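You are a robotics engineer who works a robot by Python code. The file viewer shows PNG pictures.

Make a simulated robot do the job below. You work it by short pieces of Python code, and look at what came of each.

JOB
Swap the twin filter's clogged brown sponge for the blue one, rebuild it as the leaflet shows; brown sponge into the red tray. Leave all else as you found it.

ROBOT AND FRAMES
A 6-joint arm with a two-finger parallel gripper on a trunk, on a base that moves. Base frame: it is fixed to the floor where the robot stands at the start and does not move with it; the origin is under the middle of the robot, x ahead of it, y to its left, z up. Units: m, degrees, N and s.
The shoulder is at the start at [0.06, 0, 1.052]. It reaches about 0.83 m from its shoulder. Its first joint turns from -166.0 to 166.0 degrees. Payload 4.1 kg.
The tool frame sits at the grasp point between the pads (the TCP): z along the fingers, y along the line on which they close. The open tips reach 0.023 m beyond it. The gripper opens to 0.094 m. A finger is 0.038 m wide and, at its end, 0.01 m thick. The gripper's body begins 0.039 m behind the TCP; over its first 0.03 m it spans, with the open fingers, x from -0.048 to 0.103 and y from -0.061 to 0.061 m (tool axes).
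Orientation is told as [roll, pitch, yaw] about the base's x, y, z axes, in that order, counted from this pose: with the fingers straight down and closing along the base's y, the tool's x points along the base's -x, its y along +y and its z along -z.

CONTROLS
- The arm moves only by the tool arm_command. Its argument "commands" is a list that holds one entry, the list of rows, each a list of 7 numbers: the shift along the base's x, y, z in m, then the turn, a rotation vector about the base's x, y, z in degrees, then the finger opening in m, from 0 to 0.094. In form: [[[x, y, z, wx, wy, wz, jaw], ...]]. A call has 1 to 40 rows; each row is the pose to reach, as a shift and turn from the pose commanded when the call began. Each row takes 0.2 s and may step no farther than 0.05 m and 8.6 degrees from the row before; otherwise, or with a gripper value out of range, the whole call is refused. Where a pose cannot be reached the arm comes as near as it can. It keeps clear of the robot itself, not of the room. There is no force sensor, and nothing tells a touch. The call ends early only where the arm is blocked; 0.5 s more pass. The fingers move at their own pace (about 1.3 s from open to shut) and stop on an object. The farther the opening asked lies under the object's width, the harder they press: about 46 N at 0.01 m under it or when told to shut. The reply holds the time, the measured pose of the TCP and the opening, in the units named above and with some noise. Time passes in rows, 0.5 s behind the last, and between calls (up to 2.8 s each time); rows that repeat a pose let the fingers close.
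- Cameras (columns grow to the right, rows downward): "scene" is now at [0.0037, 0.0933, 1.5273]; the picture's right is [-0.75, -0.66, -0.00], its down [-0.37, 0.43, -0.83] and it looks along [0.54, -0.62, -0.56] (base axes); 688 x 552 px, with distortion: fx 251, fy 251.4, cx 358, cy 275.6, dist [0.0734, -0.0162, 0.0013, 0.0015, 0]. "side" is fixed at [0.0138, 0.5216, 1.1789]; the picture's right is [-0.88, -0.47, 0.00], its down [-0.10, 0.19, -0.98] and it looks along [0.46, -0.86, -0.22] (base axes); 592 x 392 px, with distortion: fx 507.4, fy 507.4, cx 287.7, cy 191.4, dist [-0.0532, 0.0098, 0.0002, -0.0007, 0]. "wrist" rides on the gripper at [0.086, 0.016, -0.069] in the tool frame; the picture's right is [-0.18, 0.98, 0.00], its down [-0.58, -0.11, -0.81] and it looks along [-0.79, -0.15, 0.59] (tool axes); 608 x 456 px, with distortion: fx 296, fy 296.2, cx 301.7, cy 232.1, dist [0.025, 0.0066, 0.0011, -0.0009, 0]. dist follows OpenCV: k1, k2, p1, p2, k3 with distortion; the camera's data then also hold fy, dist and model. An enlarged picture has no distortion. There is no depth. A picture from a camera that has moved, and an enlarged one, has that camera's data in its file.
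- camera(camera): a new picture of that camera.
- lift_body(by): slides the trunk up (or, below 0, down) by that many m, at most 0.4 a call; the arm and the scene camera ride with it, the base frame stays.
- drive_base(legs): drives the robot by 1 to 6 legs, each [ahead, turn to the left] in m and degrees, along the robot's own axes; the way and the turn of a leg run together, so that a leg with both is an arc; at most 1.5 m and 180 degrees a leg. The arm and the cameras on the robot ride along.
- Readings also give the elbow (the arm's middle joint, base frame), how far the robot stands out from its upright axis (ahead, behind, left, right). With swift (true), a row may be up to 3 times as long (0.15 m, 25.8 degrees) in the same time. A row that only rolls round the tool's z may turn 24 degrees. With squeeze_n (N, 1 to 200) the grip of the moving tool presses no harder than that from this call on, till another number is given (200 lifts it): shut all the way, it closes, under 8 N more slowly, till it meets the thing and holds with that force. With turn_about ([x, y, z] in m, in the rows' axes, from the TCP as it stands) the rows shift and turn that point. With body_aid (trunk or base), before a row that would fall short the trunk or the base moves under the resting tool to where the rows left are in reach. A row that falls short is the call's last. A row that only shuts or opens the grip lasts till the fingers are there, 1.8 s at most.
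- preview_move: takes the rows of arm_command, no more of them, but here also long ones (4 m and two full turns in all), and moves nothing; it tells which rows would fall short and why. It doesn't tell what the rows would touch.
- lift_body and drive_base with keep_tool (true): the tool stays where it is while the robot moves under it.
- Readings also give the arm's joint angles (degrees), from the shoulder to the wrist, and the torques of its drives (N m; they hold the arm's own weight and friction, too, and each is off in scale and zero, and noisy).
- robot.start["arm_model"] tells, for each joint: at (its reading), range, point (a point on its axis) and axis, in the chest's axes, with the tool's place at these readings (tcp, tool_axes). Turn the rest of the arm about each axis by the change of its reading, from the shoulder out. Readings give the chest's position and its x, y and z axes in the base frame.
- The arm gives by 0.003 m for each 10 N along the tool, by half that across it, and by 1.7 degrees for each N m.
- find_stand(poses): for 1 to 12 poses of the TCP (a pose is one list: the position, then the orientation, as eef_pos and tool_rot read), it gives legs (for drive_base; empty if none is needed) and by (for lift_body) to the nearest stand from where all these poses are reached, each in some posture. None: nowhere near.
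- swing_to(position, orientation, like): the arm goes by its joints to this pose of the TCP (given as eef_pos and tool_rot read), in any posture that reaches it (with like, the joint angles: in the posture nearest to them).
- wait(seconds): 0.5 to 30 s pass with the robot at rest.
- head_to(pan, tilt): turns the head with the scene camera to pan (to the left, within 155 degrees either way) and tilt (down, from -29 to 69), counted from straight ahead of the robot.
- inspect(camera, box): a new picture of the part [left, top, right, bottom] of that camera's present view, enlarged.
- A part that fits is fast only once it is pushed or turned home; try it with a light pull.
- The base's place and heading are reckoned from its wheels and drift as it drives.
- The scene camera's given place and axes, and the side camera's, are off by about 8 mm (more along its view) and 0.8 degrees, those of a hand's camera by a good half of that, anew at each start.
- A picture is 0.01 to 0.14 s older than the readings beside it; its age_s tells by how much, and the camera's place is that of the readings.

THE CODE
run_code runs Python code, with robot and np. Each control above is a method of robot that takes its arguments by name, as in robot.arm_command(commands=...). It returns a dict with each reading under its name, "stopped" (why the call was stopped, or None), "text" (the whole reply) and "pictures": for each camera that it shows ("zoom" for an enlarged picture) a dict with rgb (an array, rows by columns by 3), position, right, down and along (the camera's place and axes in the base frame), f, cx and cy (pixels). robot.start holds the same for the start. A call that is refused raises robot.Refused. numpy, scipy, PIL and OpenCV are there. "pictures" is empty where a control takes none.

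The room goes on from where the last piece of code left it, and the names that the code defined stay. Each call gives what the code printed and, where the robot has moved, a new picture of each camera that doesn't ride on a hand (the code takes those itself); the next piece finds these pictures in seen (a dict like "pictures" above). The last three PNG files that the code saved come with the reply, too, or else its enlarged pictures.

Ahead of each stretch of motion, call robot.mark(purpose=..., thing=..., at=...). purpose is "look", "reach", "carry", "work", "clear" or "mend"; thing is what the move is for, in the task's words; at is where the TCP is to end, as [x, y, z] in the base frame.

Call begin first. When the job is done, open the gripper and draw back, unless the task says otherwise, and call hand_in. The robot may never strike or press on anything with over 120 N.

Request:
begin()

```text
The code runs in /workdir/runs/start0.
time: 0.0
eef_pos: [-0.0777, -0.3471, 1.0656]
tool_rot: [0.1, -0.1, 0.0]
opening: 0.0938
joint angles: [111.6, 3.5, 0.0, 113.4, 0.0, 63.2, -111.6]
joint torques: [0.8, -10.09, -1.01, -6.63, 0.1, 0.13, 0.04]
elbow: [0.0402, -0.0531, 1.3636]
trunk travel left (down, up): [-0.482, 0.108]
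robot x, y, heading: [-0.0018, 0.0016, -0.3]
stands out: [0.255, 0.255, 0.268, 0.407]
chest position: [-0.0003, -0.0006, 1.052]
chest axes: [[1.0, 0.0, 0.0001], [0.0, 1.0, 0.0], [-0.0001, 0.0, 1.0]]
head pan, tilt: [-48.9, 34.3]
at 0 s; pictures: scene, side
```

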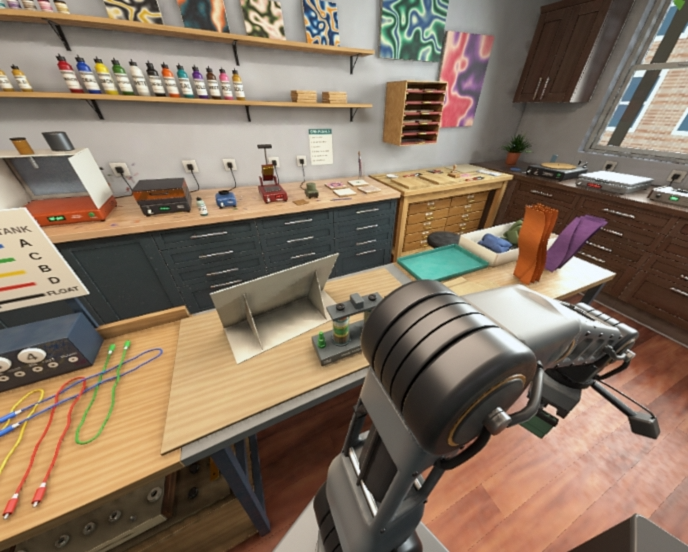

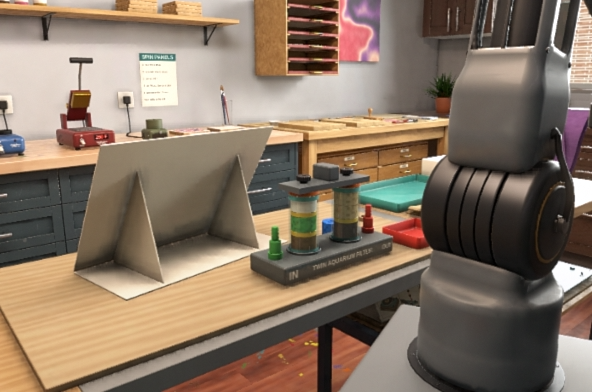

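```python
print(robot.start.keys())
print(robot.start['arm_model'])
for k,v in robot.start['pictures'].items():
    print(k,{a:b for a,b in v.items() if a!='rgb'})
r=robot.inspect(camera='side',box=[240,140,440,300])
print(r['text'])
r=robot.inspect(camera='scene',box=[290,270,410,380])
r=robot.camera(camera='wrist')
from PIL import Image
Image.fromarray(r['pictures']['wrist']['rgb']).save('w.png')
```

```text
dict_keys(['stopped', 'text', 'time', 'eef_pos', 'tool_rot', 'opening', 'joint angles', 'joint torques', 'elbow', 'trunk travel left (down, up)', 'robot x, y, heading', 'stands out', 'chest position', 'chest axes', 'head pan, tilt', 'pictures', 'arm_model'])
{'at': [111.64, 3.49, 0.0, 113.37, -0.02, 63.15, -111.63], 'range': [[-164.0, 164.0], [-84.0, 118.0], [0.0, 0.0], [2.0, 147.0], [-164.0, 164.0], [-115.0, 115.0], [-172.0, 172.0]], 'point': [[0.0601, 0.0, -0.1608], [0.0601, 0.0, 0.0001], [0.058, -0.0053, 0.0935], [0.0397, -0.0513, 0.3095], [-0.0017, -0.1559, 0.2931], [-0.0771, -0.3458, 0.1896], [-0.0771, -0.3458, 0.1196]], 'axis': [[-0.0001, 0.0, -1.0], [0.9295, -0.3687, -0.0001], [0.0, 0.0, 0.0], [0.9295, -0.3687, -0.0001], [-0.329, -0.8293, -0.4518], [0.9296, -0.3686, -0.0003], [-0.0002, 0.0003, -1.0]], 'slides': [False, False, False, False, False, False, False], 'tcp': [-0.0771, -0.3458, 0.0126], 'tool_axes': [[-1.0, 0.0001, 0.0002], [0.0001, 1.0, 0.0003], [-0.0002, 0.0003, -1.0]]}
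scene {'position': array([0.0037, 0.0933, 1.5273]), 'right': array([-7.537e-01, -6.572e-01, -1.000e-04]), 'down': array([-0.3707,  0.4252, -0.8257]), 'along': array([ 0.5427, -0.6223, -0.5641]), 'f': 251.0, 'cx': 358.0, 'cy': 275.6, 'fy': 251.4, 'dist': array([ 0.0734, -0.0162,  0.0013,  0.0015,  0.    ]), 'model': 'radial', 'age_s': 0.036}
wrist {'position': array([-0.1654, -0.3291,  1.133 ]), 'right': array([ 1.833e-01,  9.831e-01, -4.000e-04]), 'down': array([ 0.5817, -0.1081,  0.8062]), 'along': array([ 0.7925, -0.148 , -0.5916]), 'f': 296.0, 'cx': 301.7, 'cy': 232.1, 'fy': 296.2, 'dist': array([ 0.025 ,  0.0066,  0.0011, -0.0009,  0.    ]), 'model': 'radial', 'age_s': 0.039}
side {'position': array([0.0138, 0.5216, 1.1789]), 'right': array([-0.8816, -0.472 ,  0.    ]), 'down': array([-0.1016,  0.1897, -0.9766]), 'along': array([ 0.461 , -0.8609, -0.2152]), 'f': 507.4, 'cx': 287.7, 'cy': 191.4, 'fy': 507.4, 'dist': array([-0.0532,  0.0098,  0.0002, -0.0007,  0.    ]), 'model': 'radial', 'age_s': 0.111}
2.44 times; it has an f, cx and cy of its own
at 0 s; pictures: w.png
```

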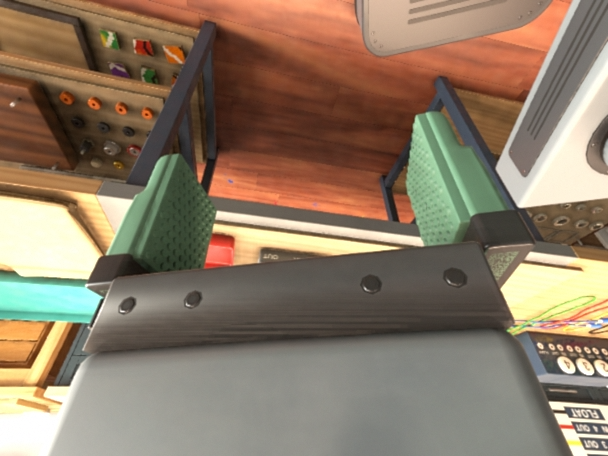

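```python
def save(r,name):
    p=r['pictures']; k=list(p.keys())[0]
    Image.fromarray(p[k]['rgb']).save(name); return p[k]
z1=save(robot.inspect(camera='side',box=[240,140,440,300]),'a.png')
z2=save(robot.inspect(camera='scene',box=[290,270,410,380]),'b.png')
z3=save(robot.inspect(camera='side',box=[275,155,375,260]),'c.png')
print({a:b for a,b in z1.items() if a!='rgb'}, z1['rgb'].shape)
```

```text
{'position': array([0.0138, 0.5216, 1.1789]), 'right': array([-0.8816, -0.472 ,  0.    ]), 'down': array([-0.1016,  0.1897, -0.9766]), 'along': array([ 0.461 , -0.8609, -0.2152]), 'f': 1236.0, 'cx': 167.1, 'cy': 125.9, 'age_s': 0.111} (393, 592, 3)
at 0 s; pictures: a.png, b.png, c.png
```

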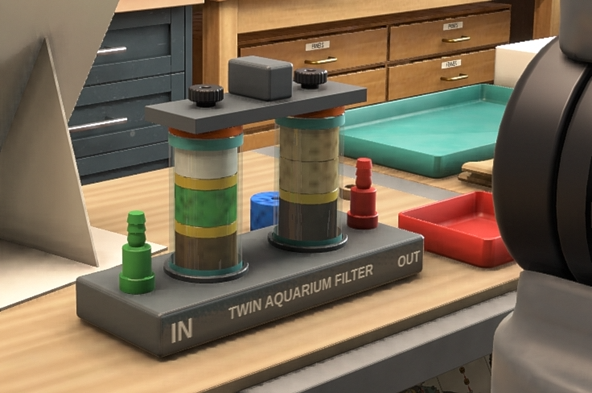

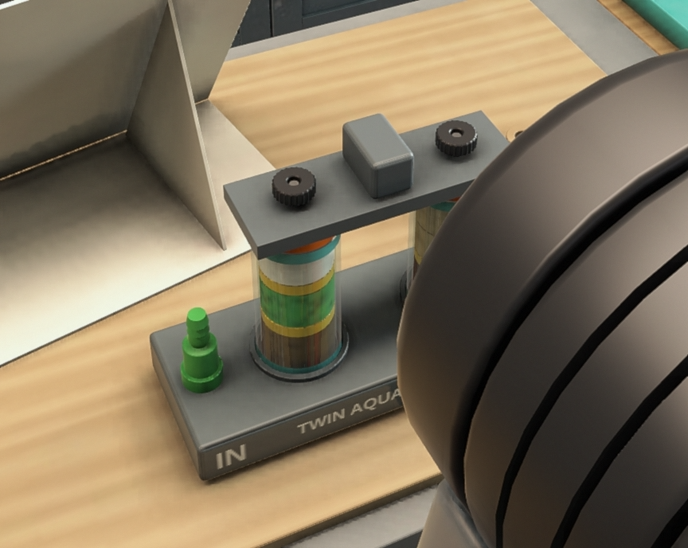

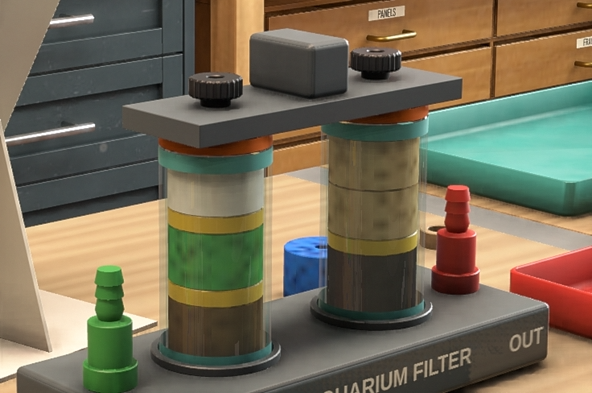

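```python
import cv2
def ray(p,u,v):
    if 'dist' in p:
        K=np.array([[p['f'],0,p['cx']],[0,p.get('fy',p['f']),p['cy']],[0,0,1]])
        x,y=cv2.undistortPointsIter(np.array([[[u,v]]],float),K,np.array(p['dist'],float),None,None,(3,100,1e-9))[0,0]
    else:
        x=(u-p['cx'])/p['f']; y=(v-p['cy'])/p['f']
    d=np.array(p['along'])+x*np.array(p['right'])+y*np.array(p['down'])
    return np.array(p['position'],float),d/np.linalg.norm(d)
def tri(*obs):
    A=np.zeros((3,3));b=np.zeros(3);R=[]
    for p,u,v in obs:
        o,d=ray(p,u,v);M=np.eye(3)-np.outer(d,d);A+=M;b+=M@o;R.append((o,M))
    X=np.linalg.solve(A,b)
    return X.round(4),[round(float(np.linalg.norm(M@(X-o))),4) for o,M in R]
def onz(p,u,v,z):
    o,d=ray(p,u,v);return (o+d*(z-o[2])/d[2]).round(4)
def proj(p,X):
    X=np.array(X,float)-np.array(p['position']);x=X@p['right']/(X@p['along']);y=X@p['down']/(X@p['along'])
    if 'dist' in p:
        k1,k2,p1,p2,k3=p['dist'];r2=x*x+y*y;s=1+k1*r2+k2*r2*r2+k3*r2**3
        x,y=x*s+2*p1*x*y+p2*(r2+2*x*x),y*s+p1*(r2+2*y*y)+2*p2*x*y
    return np.array([p['f']*x+p['cx'],p.get('fy',p['f'])*y+p['cy']]).round(1)
print('nutIN',tri((z3,215,79),(z2,294,181)))
print('nutOUT',tri((z3,376,53),(z2,456,133)))
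print('green tip',tri((z3,109,268),(z2,197,312)))
print('bridge corner',tri((z3,200,124),(z2,258,247)))
print('bridge corner2',tri((z3,122,106),(z2,224,185)))
print('base corner bot',tri((z1,162,360),(z2,205,481)))
S=robot.start['pictures']['scene'];D=robot.start['pictures']['side']
print('leaflet top L',tri((S,210,293),(D,100,145)))
print('leaflet top R',tri((S,338,253),(D,271,127)))
print('leaflet bot near L',tri((S,238,362),(D,127,299)))
print('leaflet bot far L',tri((S,224,329),(D,75,272)))
print('mat corner',tri((S,162,454),(D,52,391)))
zz=save(robot.inspect(camera='scene',box=[140,220,420,460]),'a.png')
zz2=save(robot.inspect(camera='scene',box=[380,180,640,330]),'b.png')
zz3=save(robot.inspect(camera='side',box=[300,170,460,290]),'c.png')
```

```text
nutIN (array([ 0.4352, -0.3212,  1.0027]), [0.0038, 0.0038])
nutOUT (array([ 0.3884, -0.4234,  1.0038]), [0.0033, 0.0033])
green tip (array([ 0.4631, -0.2578,  0.9165]), [0.0053, 0.0053])
bridge corner (array([ 0.4203, -0.2747,  0.9897]), [0.0039, 0.0039])
bridge corner2 (array([ 0.4777, -0.3003,  0.9886]), [0.0039, 0.0039])
base corner bot (array([ 0.4208, -0.2177,  0.8213]), [0.0068, 0.0068])
leaflet top L (array([ 0.6855, -0.0634,  1.078 ]), [0.0059, 0.0059])
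leaflet top R (array([ 0.587 , -0.4663,  1.0762]), [0.0017, 0.0017])
leaflet bot near L (array([ 0.6433, -0.0542,  0.8175]), [0.0089, 0.0089])
leaflet bot far L (array([ 0.8192, -0.0917,  0.8203]), [0.0083, 0.0083])
mat corner (array([0.5337, 0.1829, 0.815 ]), [0.0116, 0.0116])
at 0 s; pictures: a.png, b.png, c.png
```

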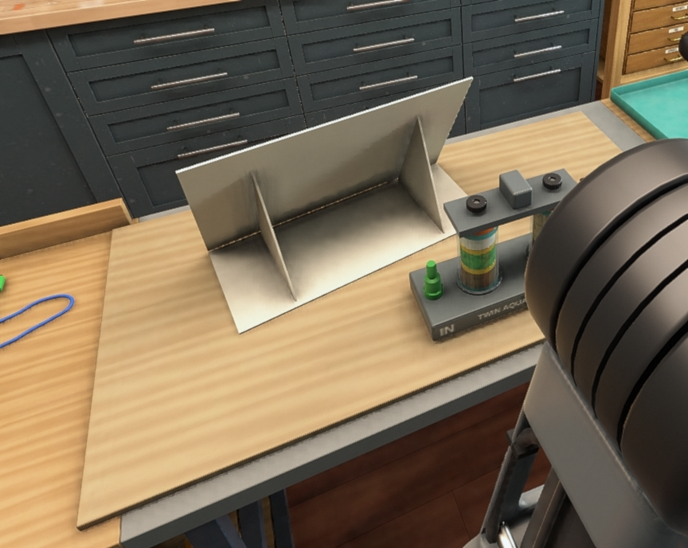

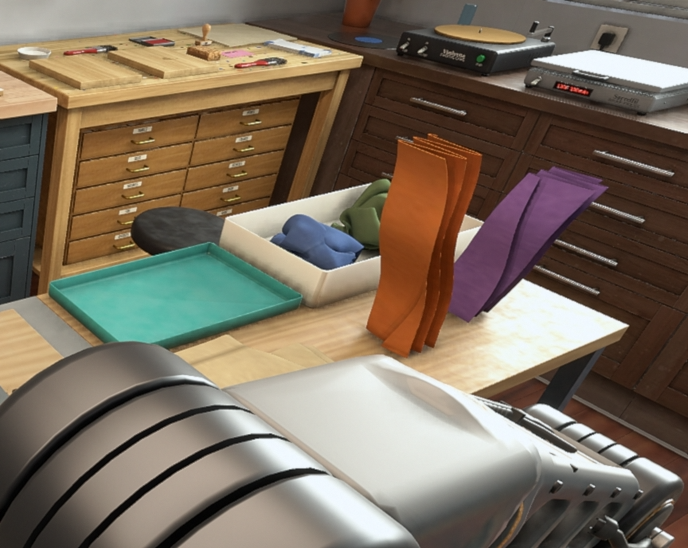

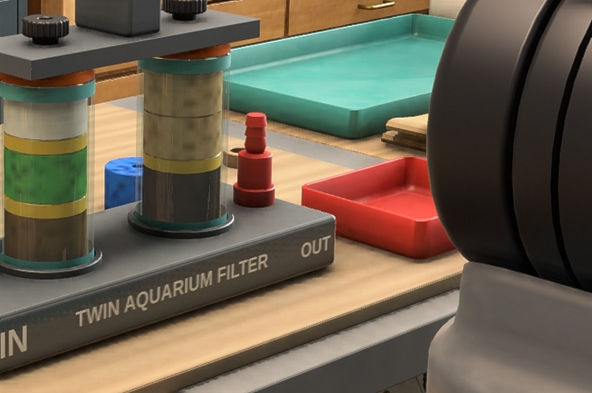

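```python
zt=0.82
for n,(u,v) in dict(matFL=(78,527),matF2=(545,342),matBL=(113,229),matBR=(583,112),tabFL=(121,541),tabF2=(540,362),leafNL=(240,332),leafNR=(445,238),leafFL=(209,250)).items():
    print(n,onz(zz,u,v,zt))
print('side')
for n,(u,v) in dict(mat1=(52,391),mat2=(430,257),tab1=(85,388),tab2=(430,265)).items():
    print(n,onz(D,u,v,zt))
for n,(u,v) in dict(trayL=(303,228),trayN=(420,258),baseR=(334,266)).items():
    print(n,onz(zz3,u,v,zt))
print('blue top',onz(z3,315,243,0.85),onz(z3,315,243,0.86))
W=robot.start['pictures']['wrist']
for n,(u,v) in dict(e1=(215,208),e2=(420,233),tray=(232,238),base=(262,252),c1=(100,185),c2=(540,245)).items():
    print(n,onz(W,u,v,zt))
for n,(u,v) in dict(leg1=(212,160),leg2=(385,180),l3=(208,25),l4=(440,80)).items():
    print(n,onz(W,u,v,0))
```

```text
matFL [0.5445 0.1894 0.82  ]
matF2 [ 0.313  -0.3175  0.82  ]
matBL [ 1.0076 -0.0085  0.82  ]
matBR [ 0.6225 -0.834   0.82  ]
tabFL [0.4957 0.1643 0.82  ]
tabF2 [ 0.2984 -0.2888  0.82  ]
leafNL [ 0.648  -0.0472  0.82  ]
leafNR [ 0.5661 -0.365   0.82  ]
leafFL [ 0.8365 -0.0929  0.82  ]
side
mat1 [0.5093 0.1891 0.82  ]
mat2 [ 0.2227 -0.4953  0.82  ]
tab1 [0.4799 0.1654 0.82  ]
tab2 [ 0.212  -0.4482  0.82  ]
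trayL [ 0.3455 -0.5598  0.82  ]
trayN [ 0.2566 -0.534   0.82  ]
baseR [ 0.3024 -0.4912  0.82  ]
blue top [ 0.4777 -0.5607  0.85  ] [ 0.4636 -0.5278  0.86  ]
e1 [ 0.1641 -0.5322  0.82  ]
e2 [ 0.2951 -0.1999  0.82  ]
tray [ 0.2484 -0.5364  0.82  ]
base [ 0.3046 -0.4962  0.82  ]
c1 [ 0.0865 -0.6739  0.82  ]
c2 [0.3744 0.0222 0.82  ]
leg1 [ 0.6926 -0.9314  0.    ]
leg2 [ 0.9807 -0.1017  0.    ]
l3 [ 0.1651 -0.7039  0.    ]
l4 [0.4925 0.0799 0.    ]
at 0 s; pictures: none, as the robot has not moved
```

```python
from scipy.spatial.transform import Rotation as Rot, Slerp
from scipy.optimize import least_squares
R0=np.diag([-1.,1,-1])
def rpy2R(r): return Rot.from_euler('xyz',r,degrees=True).as_matrix()@R0
def R2rpy(R): return Rot.from_matrix(R@R0.T).as_euler('xyz',degrees=True)
def rv(v): return Rot.from_rotvec(np.array(v,float),degrees=True).as_matrix()
AM=robot.start['arm_model']
def fk(q,chest=(0,0,1.052)):
    R=np.eye(3);t=np.zeros(3);pts=[]
    for i in range(7):
        ax=np.array(AM['axis'][i]);p=np.array(AM['point'][i]);pts.append(R@p+t+chest)
        if np.linalg.norm(ax)<.5: continue
        Ri=rv(ax/np.linalg.norm(ax)*(q[i]-AM['at'][i]))
        t=t+R@(p-Ri@p);R=R@Ri
    return R@np.array(AM['tcp'])+t+chest,R@np.array(AM['tool_axes']).T,np.array(pts)
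IDX=[0,1,3,4,5,6]
def ik(p,R,q0,chest=(0,0,1.052)):
    def f(x):
        q=np.zeros(7);q[IDX]=x;a,b,_=fk(q,chest)
        return np.r_[(a-p)*10,Rot.from_matrix(b@R.T).as_rotvec()]
    rg=np.array(AM['range'])[IDX]
    s=least_squares(f,np.clip(np.array(q0,float)[IDX],rg[:,0]+.01,rg[:,1]-.01),bounds=(rg[:,0],rg[:,1]),x_scale=50,xtol=1e-10)
    q=np.zeros(7);q[IDX]=s.x;return q.round(1),round(float(np.linalg.norm(s.fun)),4)
Wp=np.array([.086,.016,-.069]);Wr=np.array([-.183,.983,0]);Wd=np.array([-.581,-.108,-.807]);Wa=np.array([-.793,-.148,.591])
def wcam(p,R):
    return dict(position=p+R@Wp,right=R@Wr,down=R@Wd,along=R@Wa,f=296.,cx=301.7,cy=232.1)
leaf=np.array([[0.6855,-0.0634,1.078],[0.587,-0.4663,1.076],[0.725,-0.495,0.82],[0.825,-0.092,0.82]])
def simview(p,R,pts):
    c=wcam(p,R);return [tuple(proj(c,x)) for x in pts]
for pos,yaw,tilt in [((0.70,-0.28,1.26),145,25),((0.72,-0.27,1.24),145,20),((0.70,-0.30,1.26),140,30),((0.68,-0.30,1.30),142,25)]:
    az=np.arctan2(pos[1],pos[0]-.06);side=np.array([-np.sin(az),np.cos(az),0])
    R=rv(-side*tilt)@rv([0,0,yaw])@R0
    print(pos,ik(np.array(pos),R,[20,40,0,50,0,60,-160],(0,0,1.152)),wcam(np.array(pos),R)['position'].round(3),simview(np.array(pos),R,leaf))
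```

```text
(0.7, -0.28, 1.26) (array([  23.6,   60.2,    0. ,   12.8,   -0. ,   75.6, -168.6]), 0.1278) [ 0.728 -0.328  1.357] [(np.float64(208.1), np.float64(257.4)), (np.float64(630.4), np.float64(68.0)), (np.float64(460.8), np.float64(-43.3)), (np.float64(218.9), np.float64(117.5))]
(0.72, -0.27, 1.24) (array([  22.3,   62.3,    0. ,   12.8,   -0. ,   73.3, -167.3]), 0.233) [ 0.755 -0.322  1.332] [(np.float64(217.4), np.float64(258.4)), (np.float64(688.4), np.float64(58.5)), (np.float64(486.7), np.float64(-83.5)), (np.float64(217.9), np.float64(102.2))]
(0.7, -0.3, 1.26) (array([  25.1,   60.7,    0. ,   12.8,   -0. ,   72.1, -165.1]), 0.0899) [ 0.715 -0.348  1.359] [(np.float64(218.9), np.float64(285.3)), (np.float64(620.2), np.float64(85.2)), (np.float64(452.0), np.float64(-7.8)), (np.float64(233.0), np.float64(152.2))]
(0.68, -0.3, 1.3) (array([  25.8,   56.8,    0. ,   12.8,   -0. ,   77.1, -167.8]), 0.167) [ 0.705 -0.35   1.397] [(np.float64(209.0), np.float64(243.6)), (np.float64(560.3), np.float64(52.3)), (np.float64(428.1), np.float64(-40.7)), (np.float64(216.8), np.float64(119.6))]
at 0 s; pictures: none, as the robot has not moved
```

```python
save(robot.inspect(camera='scene',box=[500,400,688,552]),'a.png')
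save(robot.inspect(camera='scene',box=[150,380,420,552]),'b.png')
save(robot.inspect(camera='wrist',box=[300,0,608,260]),'c.png')
print(onz(D,400,305,0.86),onz(W,520,205,0.86),onz(W,497,160,0.86),onz(W,372,52,0.3))
```

```text
[ 0.1911 -0.1552  0.86  ] [ 0.193  -0.0921  0.86  ] [ 0.1026 -0.1487  0.86  ] [ 0.2097 -0.2141  0.3   ]
at 0 s; pictures: a.png, b.png, c.png
```

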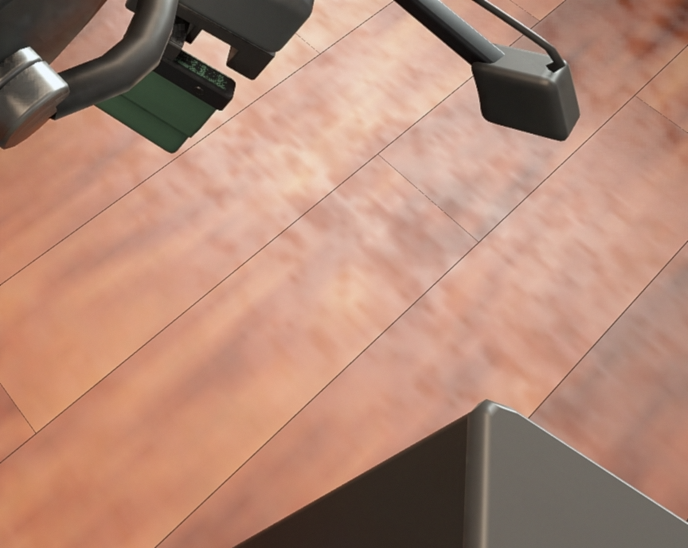

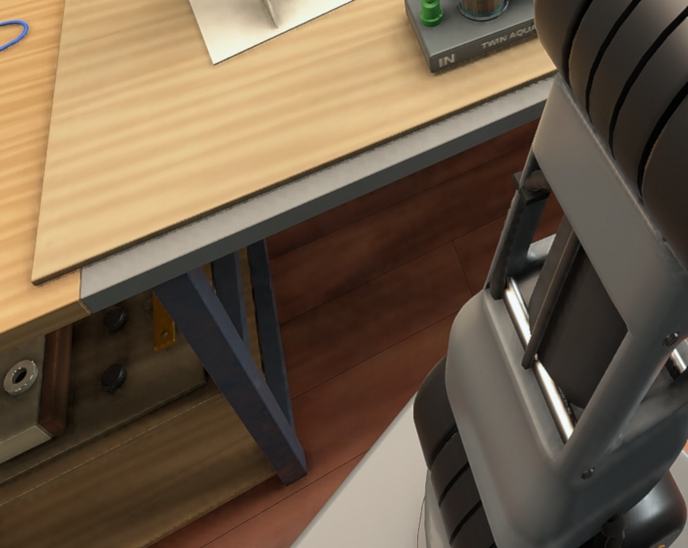

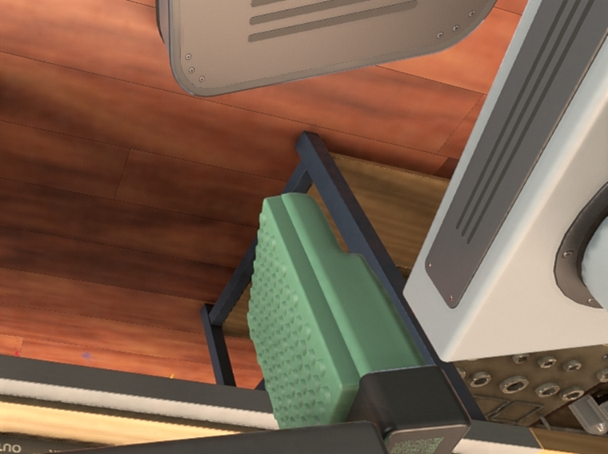

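```python
robot.mark(purpose='look',thing='leaflet',at=[0.72,-0.29,1.25])
r=robot.lift_body(by=0.1);print(r['text'])
r=robot.drive_base(legs=[[0.055,-35]]);print(r['text'])
r=robot.head_to(pan=-5,tilt=50);print(r['text'])
```

```text
time: 1.8
eef_pos: [-0.0768, -0.3455, 1.1652]
tool_rot: [0.1, -0.1, 0.0]
opening: 0.0938
joint angles: [111.7, 3.5, 0.0, 113.3, 0.0, 63.2, -111.7]
joint torques: [0.53, -10.75, -0.75, -7.34, 0.05, 0.24, 0.05]
elbow: [0.0418, -0.0513, 1.4603]
trunk travel left (down, up): [-0.582, 0.008]
robot x, y, heading: [-0.0018, 0.0016, -0.3]
stands out: [0.255, 0.255, 0.268, 0.407]
chest position: [0.0006, 0.0003, 1.151]
chest axes: [[1.0, 0.0, 0.0], [0.0, 1.0, -0.0001], [0.0, 0.0001, 1.0]]
head pan, tilt: [-48.9, 34.3]
time: 3.9
eef_pos: [-0.2117, -0.2522, 1.1643]
tool_rot: [-0.1, 0.0, -35.6]
opening: 0.0938
joint angles: [111.7, 3.5, 0.0, 113.3, 0.0, 63.1, -111.7]
joint torques: [0.61, -10.46, -1.09, -6.88, 0.08, 0.1, 0.06]
elbow: [0.0521, -0.0821, 1.4612]
trunk travel left (down, up): [-0.582, 0.008]
robot x, y, heading: [0.0499, -0.0208, -35.2]
stands out: [0.263, 0.26, 0.268, 0.407]
chest position: [0.0517, -0.0157, 1.1515]
chest axes: [[0.8145, -0.5801, 0.0004], [0.5801, 0.8145, 0.0], [-0.0004, 0.0002, 1.0]]
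head pan, tilt: [-48.9, 34.3]
time: 5.4
eef_pos: [-0.2112, -0.2526, 1.1644]
tool_rot: [-0.1, 0.0, -35.4]
opening: 0.0938
joint angles: [111.7, 3.5, 0.0, 113.3, 0.0, 63.2, -111.7]
joint torques: [0.72, -10.27, -1.34, -6.98, 0.12, 0.13, 0.05]
elbow: [0.0521, -0.0821, 1.4612]
trunk travel left (down, up): [-0.582, 0.008]
robot x, y, heading: [0.0498, -0.0208, -35.1]
stands out: [0.263, 0.26, 0.276, 0.407]
chest position: [0.0519, -0.0158, 1.1515]
chest axes: [[0.8151, -0.5793, 0.0001], [0.5793, 0.8151, 0.0], [-0.0001, 0.0, 1.0]]
head pan, tilt: [-5.0, 49.9]
at 5 s; pictures: scene, side
```

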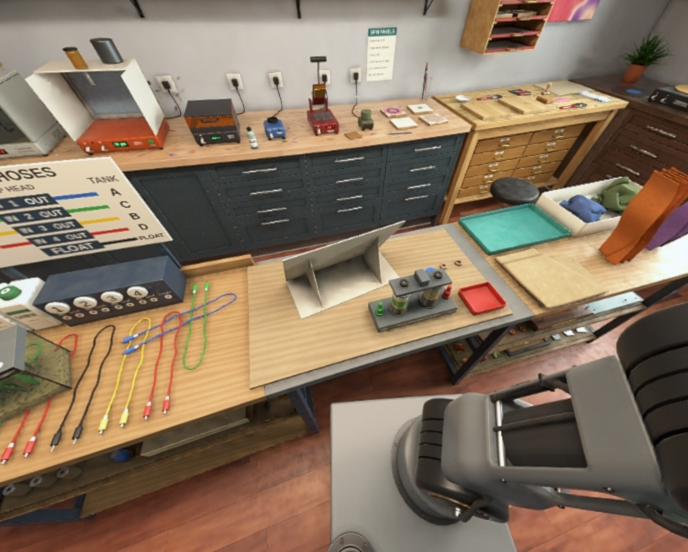

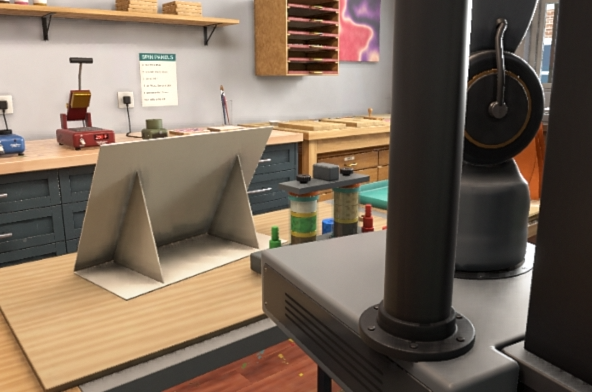

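```python
S2=seen['scene'];print({a:b for a,b in S2.items() if a!='rgb'})
s1=save(robot.inspect(camera='scene',box=[360,245,480,340]),'a.png')
s2=save(robot.inspect(camera='scene',box=[415,240,530,332]),'b.png')
s3=save(robot.inspect(camera='scene',box=[240,200,540,420]),'c.png')
```

```text
{'position': array([0.1633, 0.0997, 1.6024]), 'right': array([-0.6481, -0.7615,  0.    ]), 'down': array([-0.5825,  0.4958, -0.6441]), 'along': array([ 0.4905, -0.4174, -0.765 ]), 'f': 251.0, 'cx': 358.0, 'cy': 275.6, 'fy': 251.4, 'dist': array([ 0.0734, -0.0162,  0.0013,  0.0015,  0.    ]), 'model': 'radial', 'age_s': 0.048}
at 5 s; pictures: a.png, b.png, c.png
```

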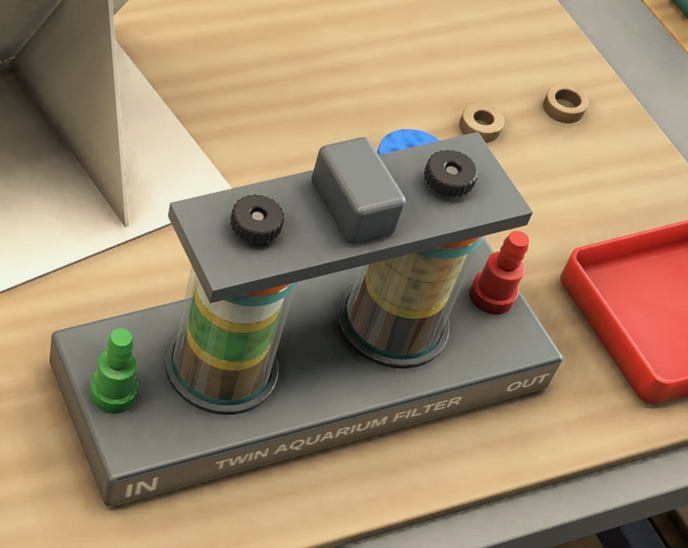

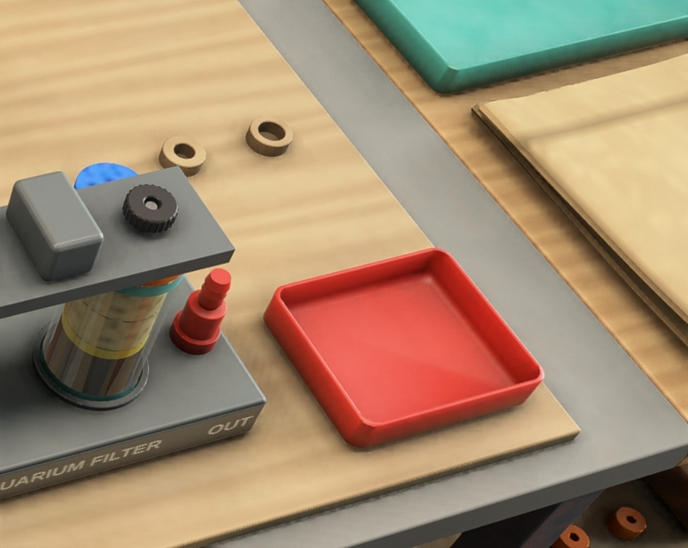

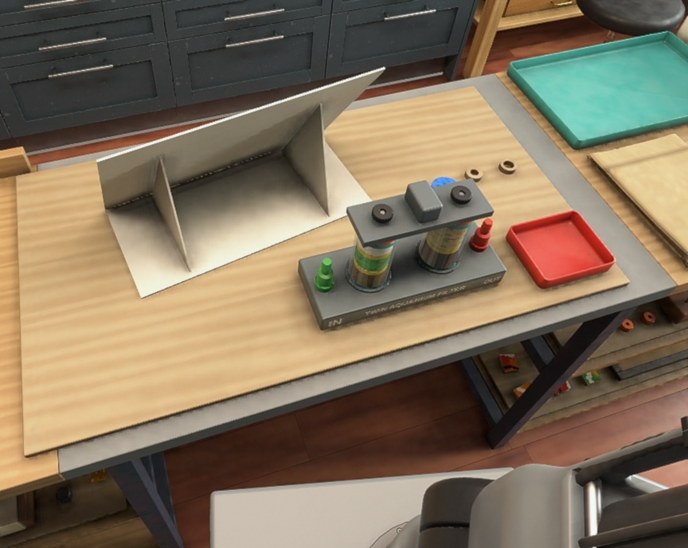

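```python
class St: pass
G=St()
def upd(r):
    G.r=r;G.p=np.array(r['eef_pos']);G.R=rpy2R(r['tool_rot']);G.q=np.array(r['joint angles']);G.c=np.array(r['chest position']);G.C=np.array(r['chest axes']).T;G.o=r['opening']
upd(r);G.cp=G.p.copy();G.cR=G.R.copy();G.cj=0.094
print(G.C)
def FK(q):
    a,b,pts=fk(q,(0,0,0));return G.C@a+G.c,G.C@b,pts@G.C.T+G.c
def IK(p,R,q0=None):
    return ik(G.C.T@(np.array(p)-G.c),G.C.T@R,G.q if q0 is None else q0,(0,0,0))
print(FK(G.q)[0],G.p)
def rows_of(P):
    return [list(map(float,np.r_[p-G.cp,Rot.from_matrix(R@G.cR.T).as_rotvec(degrees=True),j])) for p,R,j in P]
def brief(r):
    print('t',r['time'],'pos',r['eef_pos'],'rot',r['tool_rot'],'open',r['opening'],'stopped',r['stopped']);print('  q',r['joint angles'],'tau',r['joint torques'],'chest',r['chest position'])
def send(P,quiet=False,**kw):
    for i in range(0,len(P),40):
        Q=P[i:i+40]
        r=robot.arm_command(commands=[rows_of(Q)],**kw);upd(r)
        if r['stopped']:
            print(r['text']);G.cp=G.p.copy();G.cR=G.R.copy();G.cj=Q[-1][2];return r
        G.cp=np.array(Q[-1][0],float);G.cR=Q[-1][1];G.cj=Q[-1][2]
    if not quiet: brief(r);print('  err mm',((G.p-G.cp)*1000).round(1),'deg',Rot.from_matrix(G.R@G.cR.T).as_rotvec(degrees=True).round(2))
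    return r
def resample(dense,dp=0.04,da=7.5,ease=True):
    # dense: list of (p,R,jaw); returns rows evenly spread with a soft start and end
    c=[0]
    for a,b in zip(dense[:-1],dense[1:]):
        c.append(c[-1]+max(np.linalg.norm(b[0]-a[0])/dp,np.degrees(Rot.from_matrix(b[1]@a[1].T).magnitude())/da,1e-6))
    c=np.array(c);L=c[-1]
    if ease and L>1.5:
        n=int(np.ceil(L+1));w=np.ones(n);w[0]=w[-1]=.5
    else:
        n=max(1,int(np.ceil(L)));w=np.ones(n)
    s=np.cumsum(w)/w.sum()*L
    sl=Slerp(c,Rot.from_matrix([d[1] for d in dense]));PP=np.array([d[0] for d in dense]);J=[d[2] for d in dense]
    return [(np.array([np.interp(x,c,PP[:,k]) for k in range(3)]),sl(min(x,L)).as_matrix(),float(np.interp(x,c,J))) for x in s]
for pos,yaw,tilt in [((0.74,-0.31,1.25),138,22),((0.73,-0.33,1.27),136,25),((0.75,-0.27,1.24),140,18)]:
    az=np.arctan2(pos[1]+.05,pos[0]-.1);side=np.array([-np.sin(az),np.cos(az),0])
    R=rv(-side*tilt)@rv([0,0,yaw])@R0
    print(pos,IK(pos,R,[0,40,0,50,0,60,-160]),wcam(np.array(pos),R)['position'].round(3),np.array(simview(np.array(pos),R,leaf)).tolist())
```

```text
[[ 8.151e-01  5.793e-01 -1.000e-04]
 [-5.793e-01  8.151e-01  0.000e+00]
 [ 1.000e-04  0.000e+00  1.000e+00]]
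[-0.21162573 -0.25283108  1.16441448] [-0.2112 -0.2526  1.1644]
(0.74, -0.31, 1.25) (array([ -13.3,   60.6,    0. ,   12.8,   -0. ,   78.9, -160.1]), 0.1151) [ 0.764 -0.368  1.342] [[242.4, 287.0], [658.7, 91.2], [471.4, -45.0], [238.6, 141.0]]
(0.73, -0.33, 1.27) (array([ -11.5,   59. ,    0. ,   12.8,   -0. ,   78.1, -159.9]), 0.1028) [ 0.748 -0.387  1.364] [[242.3, 291.4], [608.1, 102.8], [450.1, -15.1], [242.3, 156.5]]
(0.75, -0.27, 1.24) (array([ -16.7,   61.2,    0. ,   12.8,   -0. ,   81.3, -158.7]), 0.1363) [ 0.782 -0.33   1.329] [[255.1, 267.1], [754.7, 47.3], [516.7, -106.4], [242.6, 109.9]]
at 5 s; pictures: none, as the robot has not moved
```

```python
mask=np.zeros((456,608),np.uint8)
cv2.fillPoly(mask,[np.array([(45,456),(85,350),(88,285),(100,255),(130,205),(160,153),(182,153),(217,210),(205,268),(420,245),(405,185),(415,112),(440,110),(505,210),(535,240),(505,290),(520,335),(570,456)])],1)
uu,vv=np.meshgrid(np.linspace(0,1,15),np.linspace(0,1,9))
LP=(leaf[0][None]*((1-uu)*(1-vv)).reshape(-1,1)+leaf[1][None]*(uu*(1-vv)).reshape(-1,1)+leaf[2][None]*(uu*vv).reshape(-1,1)+leaf[3][None]*((1-uu)*vv).reshape(-1,1))
ln=np.cross(leaf[1]-leaf[0],leaf[3]-leaf[0]);ln/=np.linalg.norm(ln);ln*=np.sign(ln[2]);print(ln)
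res=[]
for j1 in range(-30,-4,4):
 for j2 in range(46,66,3):
  for j4 in (22,28):
   for j6 in range(40,90,6):
    for j7 in (-168,-155,-140):
     q=[j1,j2,0,j4,0,j6,j7];p,R,_=FK(q)
     tips=[p+R@np.array([x,y,.023]) for x in(-.02,.02) for y in (-.057,.057)]
     cl=min(np.linalg.norm(LP-t,axis=1).min() for t in tips)
     if cl<.085 or min(t[2] for t in tips)<1.15: continue
     c=wcam(p,R);X=LP-c['position'];z=X@c['along'];u=296*(X@c['right'])/z+301.7;v=296*(X@c['down'])/z+232.1
     ok=(z>0)&(u>0)&(u<607)&(v>0)&(v<455);ok[ok]&=mask[v[ok].astype(int),u[ok].astype(int)]==0
     cosv=(-(X@ln)/np.linalg.norm(X,axis=1)).min()
     res.append((ok.mean()+.5*cosv,ok.mean(),cosv,cl,q,p.round(3)))
res.sort(key=lambda x:-x[0])
for x in res[:10]:print(x)
```

```text
[ 0.8500542  -0.2102164   0.48292539]
(np.float64(1.1678863299519684), np.float64(0.9703703703703703), np.float64(0.3950319191631962), np.float64(0.21110579845384542), [-14, 46, 0, 28, 0, 76, -168], array([ 0.708, -0.289,  1.317]))
(np.float64(1.1628679583320731), np.float64(0.9629629629629629), np.float64(0.3998099907382206), np.float64(0.24076617393725697), [-18, 46, 0, 22, 0, 82, -168], array([ 0.709, -0.241,  1.349]))
(np.float64(1.1610315603340924), np.float64(0.9703703703703703), np.float64(0.3813223799274443), np.float64(0.2395423776577105), [-14, 46, 0, 22, 0, 82, -168], array([ 0.694, -0.283,  1.349]))
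(np.float64(1.1598722731176185), np.float64(0.9629629629629629), np.float64(0.39381862030931136), np.float64(0.20878021441419783), [-14, 49, 0, 22, 0, 82, -168], array([ 0.703, -0.286,  1.315]))
(np.float64(1.1585307104887255), np.float64(0.9555555555555556), np.float64(0.4059503098663396), np.float64(0.18069582831453787), [-14, 49, 0, 28, 0, 76, -168], array([ 0.715, -0.291,  1.282]))
(np.float64(1.1568883024752836), np.float64(0.9777777777777777), np.float64(0.35822104939501176), np.float64(0.2382083504511868), [-10, 46, 0, 22, 0, 82, -168], array([ 0.676, -0.324,  1.349]))
(np.float64(1.1559532425522203), np.float64(0.9481481481481482), np.float64(0.4156101888081442), np.float64(0.2132147568971379), [-18, 46, 0, 28, 0, 76, -168], array([ 0.723, -0.246,  1.317]))
(np.float64(1.1477601421223853), np.float64(0.9629629629629629), np.float64(0.3695943583188447), np.float64(0.2089249778487358), [-10, 46, 0, 28, 0, 76, -168], array([ 0.69 , -0.33 ,  1.317]))
(np.float64(1.1405916525154138), np.float64(0.9333333333333333), np.float64(0.414516638364161), np.float64(0.21057412972153808), [-18, 49, 0, 22, 0, 82, -168], array([ 0.718, -0.244,  1.315]))
(np.float64(1.1376951972786746), np.float64(0.9185185185185185), np.float64(0.4383533575203122), np.float64(0.19427682929588208), [-18, 52, 0, 22, 0, 76, -168], array([ 0.741, -0.251,  1.29 ]))
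at 5 s; pictures: none, as the robot has not moved
```

```python
qT=np.array([-15,48,0,28,0,75,-166.])
q0=G.q.copy()
dense=[]
for s in np.linspace(0,1,80):
    q=q0+(qT-q0)*s
    # stretch out late, so the hand rises before it is over the table
    e=s**1.5;q[[1,3,5]]=(q0+(qT-q0)*e)[[1,3,5]]
    p,R,_=FK(q);dense.append((p,R,.094))
dense[0]=(G.cp,G.cR,.094)
P=resample(dense,dp=.045,da=8)
print(len(P));print(np.array([p for p,_,_ in P]).round(2)[::3])
pv=robot.preview_move(commands=[rows_of(P)]);print(pv['text'])
```

```text
28
[[-0.2  -0.27  1.17]
 [-0.14 -0.36  1.18]
 [-0.06 -0.45  1.19]
 [ 0.06 -0.52  1.21]
 [ 0.18 -0.56  1.23]
 [ 0.32 -0.56  1.24]
 [ 0.44 -0.53  1.26]
 [ 0.56 -0.46  1.27]
 [ 0.66 -0.37  1.29]
 [ 0.72 -0.28  1.3 ]]
would fall short: row 28 (row 28: the arm is stretched; short by 0.02 m and 321.0 degrees; another posture of the arm reaches the last pose; with body_aid the robot looks for a place from which the rows are in reach)
at 5 s; pictures: scene, side
```

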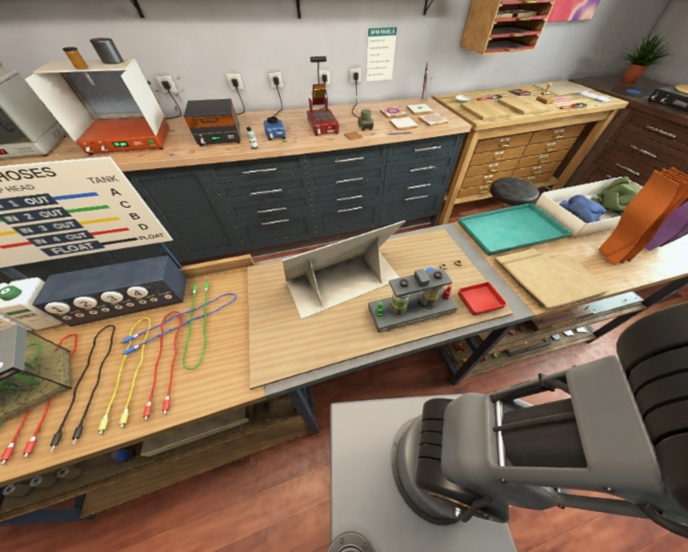

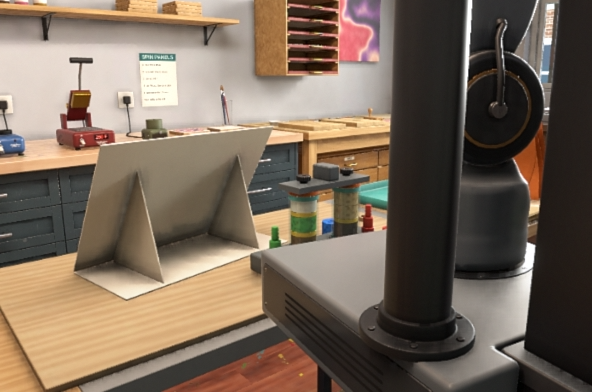

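```python
def wpic(name=None,box=None):
    r=robot.camera(camera='wrist') if box is None else robot.inspect(camera='wrist',box=box)
    p=list(r['pictures'].values())[0]
    if name: Image.fromarray(p['rgb']).save(name)
    return p
def pic(cam,name=None,box=None):
    r=robot.camera(camera=cam) if box is None else robot.inspect(camera=cam,box=box)
    p=list(r['pictures'].values())[0]
    if name: Image.fromarray(p['rgb']).save(name)
    return p
robot.mark(purpose='look',thing='leaflet',at=[0.72,-0.28,1.30])
send(resample(dense[:44],dp=.045,da=8))
w1=wpic('w1.png')
cen=proj(w1,[0.41,-0.40,0.92]);print(cen)
w1z=wpic('w1z.png',[int(cen[0]-120),max(0,int(cen[1]-100)),int(cen[0]+120),max(0,int(cen[1]-100))+180])
P=resample(dense[43:],dp=.045,da=8)
pv=robot.preview_move(commands=[rows_of(P)]);print(pv['text'])
if 'fall short' not in pv['text'] or 'none' in pv['text'] or 'no row' in pv['text']:
    send(P)
    w2=wpic('w2.png')
```

```text
t 8.7 pos [0.2058, -0.5638, 1.2326] rot [-7.0, 9.3, 62.3] open 0.0938 stopped None
  q [42.9, 21.6, 0.0, 78.4, -0.3, 68.3, -141.2] tau [1.04, -15.16, -1.12, -7.43, 0.12, -0.15, -0.04] chest [0.0521, -0.0158, 1.1515]
  err mm [-2.3 -3.2  2.2] deg [-0.06  0.43 -0.29]
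[291.  199.8]
every row is in reach
t 12.2 pos [0.7208, -0.2803, 1.2947] rot [-7.5, 28.2, 143.6] open 0.0938 stopped None
  q [-15.2, 47.4, 0.0, 29.2, -0.3, 74.4, -165.7] tau [1.0, -20.64, -0.96, -7.25, 0.18, -0.59, 0.02] chest [0.0521, -0.0158, 1.1515]
  err mm [ 1.2  0.4 -0.6] deg [-0.19 -0.04 -0.15]
at 12 s; pictures: scene, side, w1.png, w1z.png, w2.png
```

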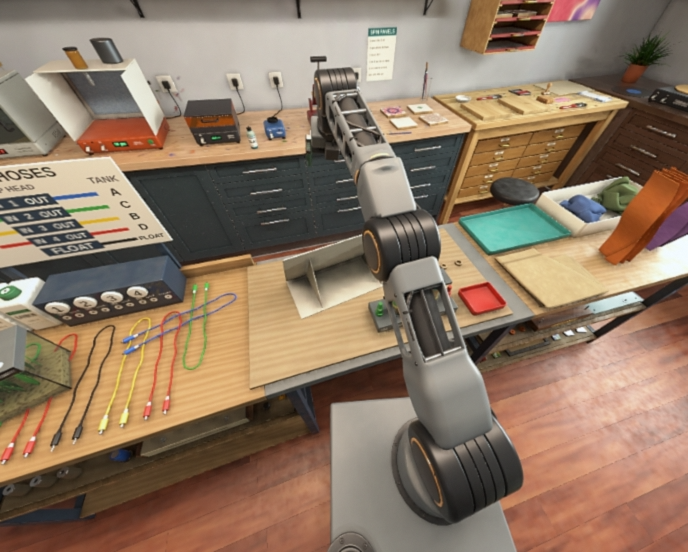

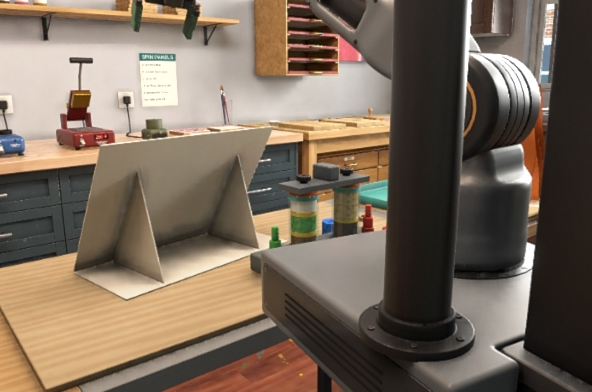

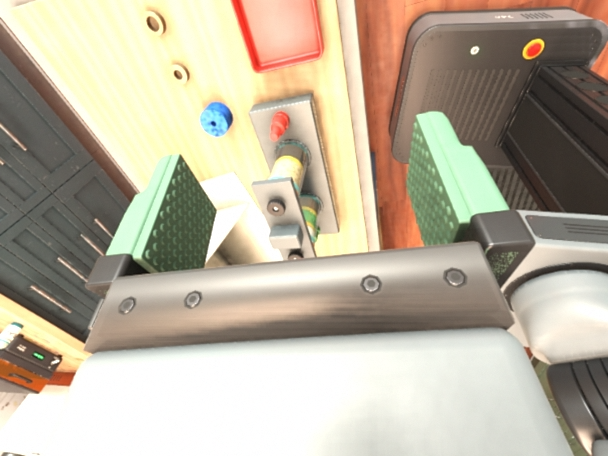

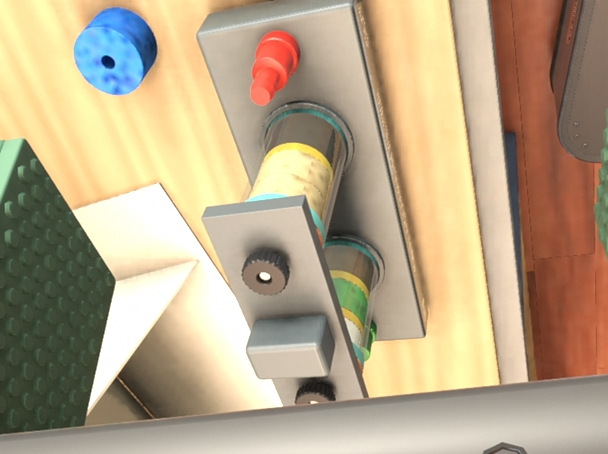

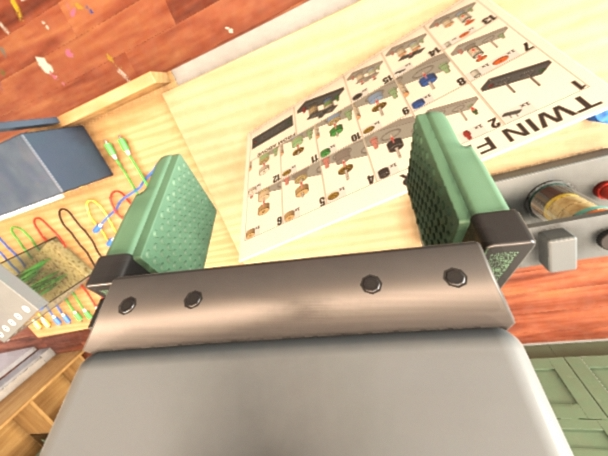

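```python
def tiles(cam,x0,y0,x1,y1,w=101,h=76,ov=14):
    T=[]
    for y in range(y0,y1,h-ov):
        for x in range(x0,x1,w-ov):
            xx=min(x,608-w);T.append(pic(cam,None,[xx,y,xx+w,y+h]))
    return T
T2=tiles('wrist',235,0,608,250)
# corners in the wrist picture: top-left of the print, top-right, bottom-right, bottom-left
def onplane(p,u,v,P0,n):
    o,d=ray(p,u,v);return o+d*((P0-o)@n)/(d@n)
cn=[onplane(w2,u,v,leaf.mean(0),ln) for u,v in [(608,108),(240,262),(247,135),(480,-6)]]
print(np.round(cn,3))
def rectify(T,cn,W=2400,H=1600,m=0.02):
    a,b=np.meshgrid(np.linspace(-m,1+m,W),np.linspace(-m,1+m,H))
    X=cn[0]*((1-a)*(1-b))[...,None]+cn[1]*(a*(1-b))[...,None]+cn[2]*(a*b)[...,None]+cn[3]*((1-a)*b)[...,None]
    acc=np.zeros((H,W,3));ws=np.zeros((H,W))
    for p in T:
        Y=X-p['position'];z=Y@p['along'];u=(p['f']*(Y@p['right'])/z+p['cx']).astype(np.float32);v=(p['f']*(Y@p['down'])/z+p['cy']).astype(np.float32)
        h,w=p['rgb'].shape[:2];wt=np.clip(np.minimum(np.minimum(u,w-1-u),np.minimum(v,h-1-v)),0,None)**3
        acc+=cv2.remap(p['rgb'],u,v,cv2.INTER_CUBIC)*wt[...,None];ws+=wt
    return (acc/np.maximum(ws,1e-6)[...,None]).astype(np.uint8)
L1=rectify(T2,cn)
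Image.fromarray(L1).resize((1500,1000),Image.LANCZOS).save('L.png')
```

```text
[[ 0.592 -0.456  1.072]
 [ 0.681 -0.072  1.082]
 [ 0.824 -0.095  0.82 ]
 [ 0.725 -0.501  0.819]]
at 12 s; pictures: L.png
```

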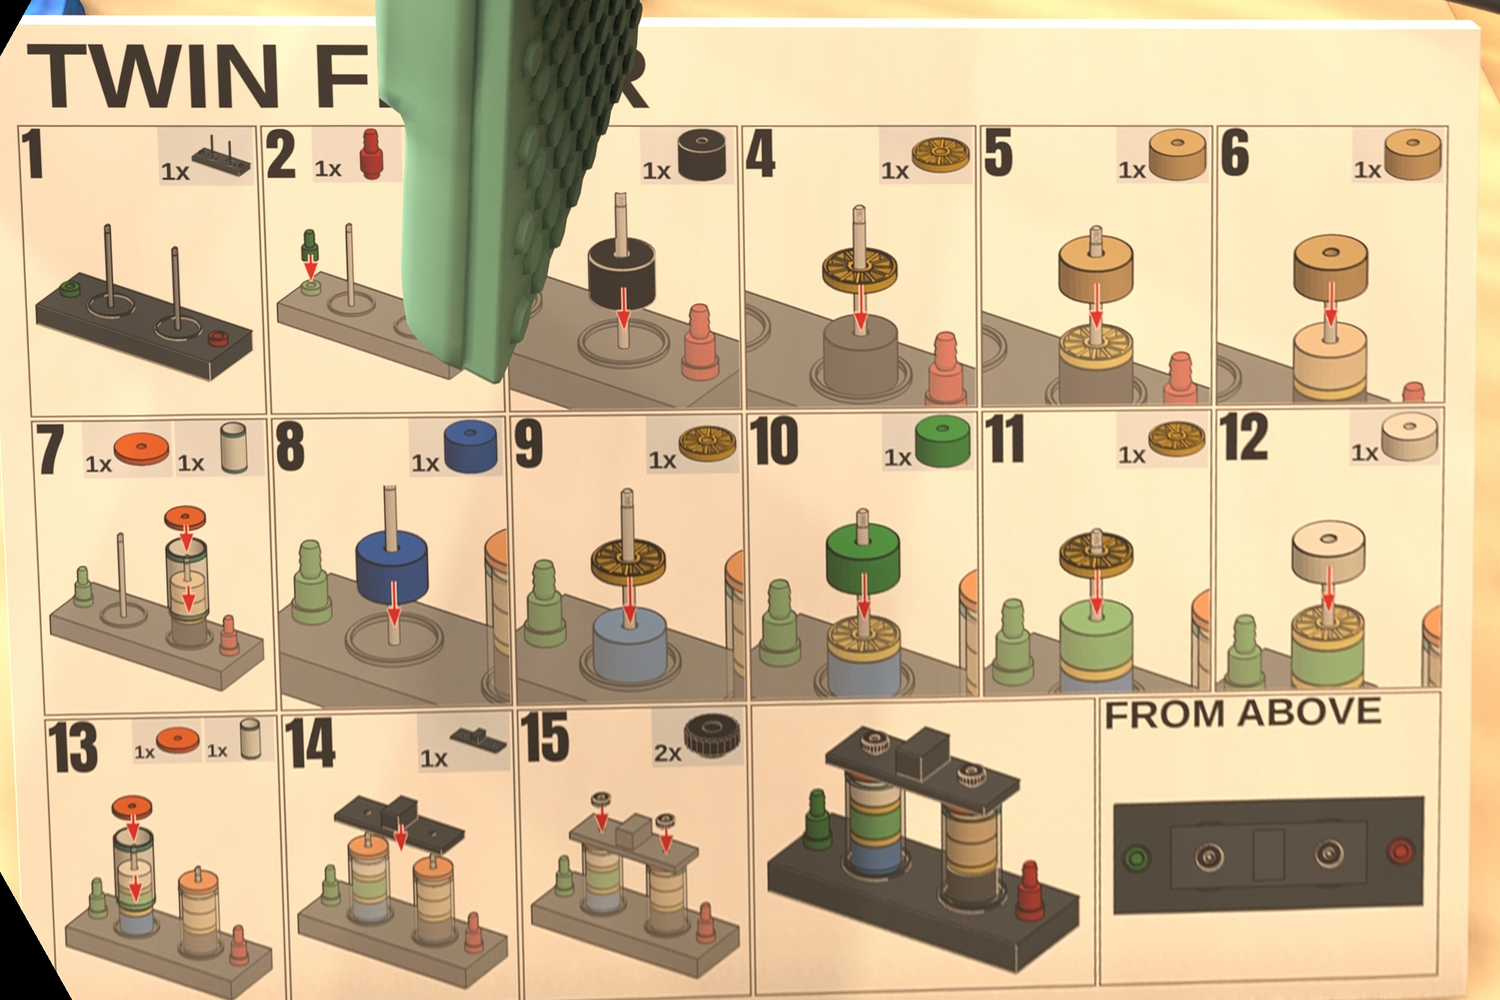

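```python
L2=rectify(T2,cn,W=3600,H=2500,m=0.04)
Image.fromarray(L2[1680:2450,150:1950]).save('a.png')
Image.fromarray(L2[1680:2450,1780:3450]).save('b.png')
Image.fromarray(L2[350:1750,80:1300]).save('c.png')
```

```text
at 12 s; pictures: a.png, b.png, c.png
```

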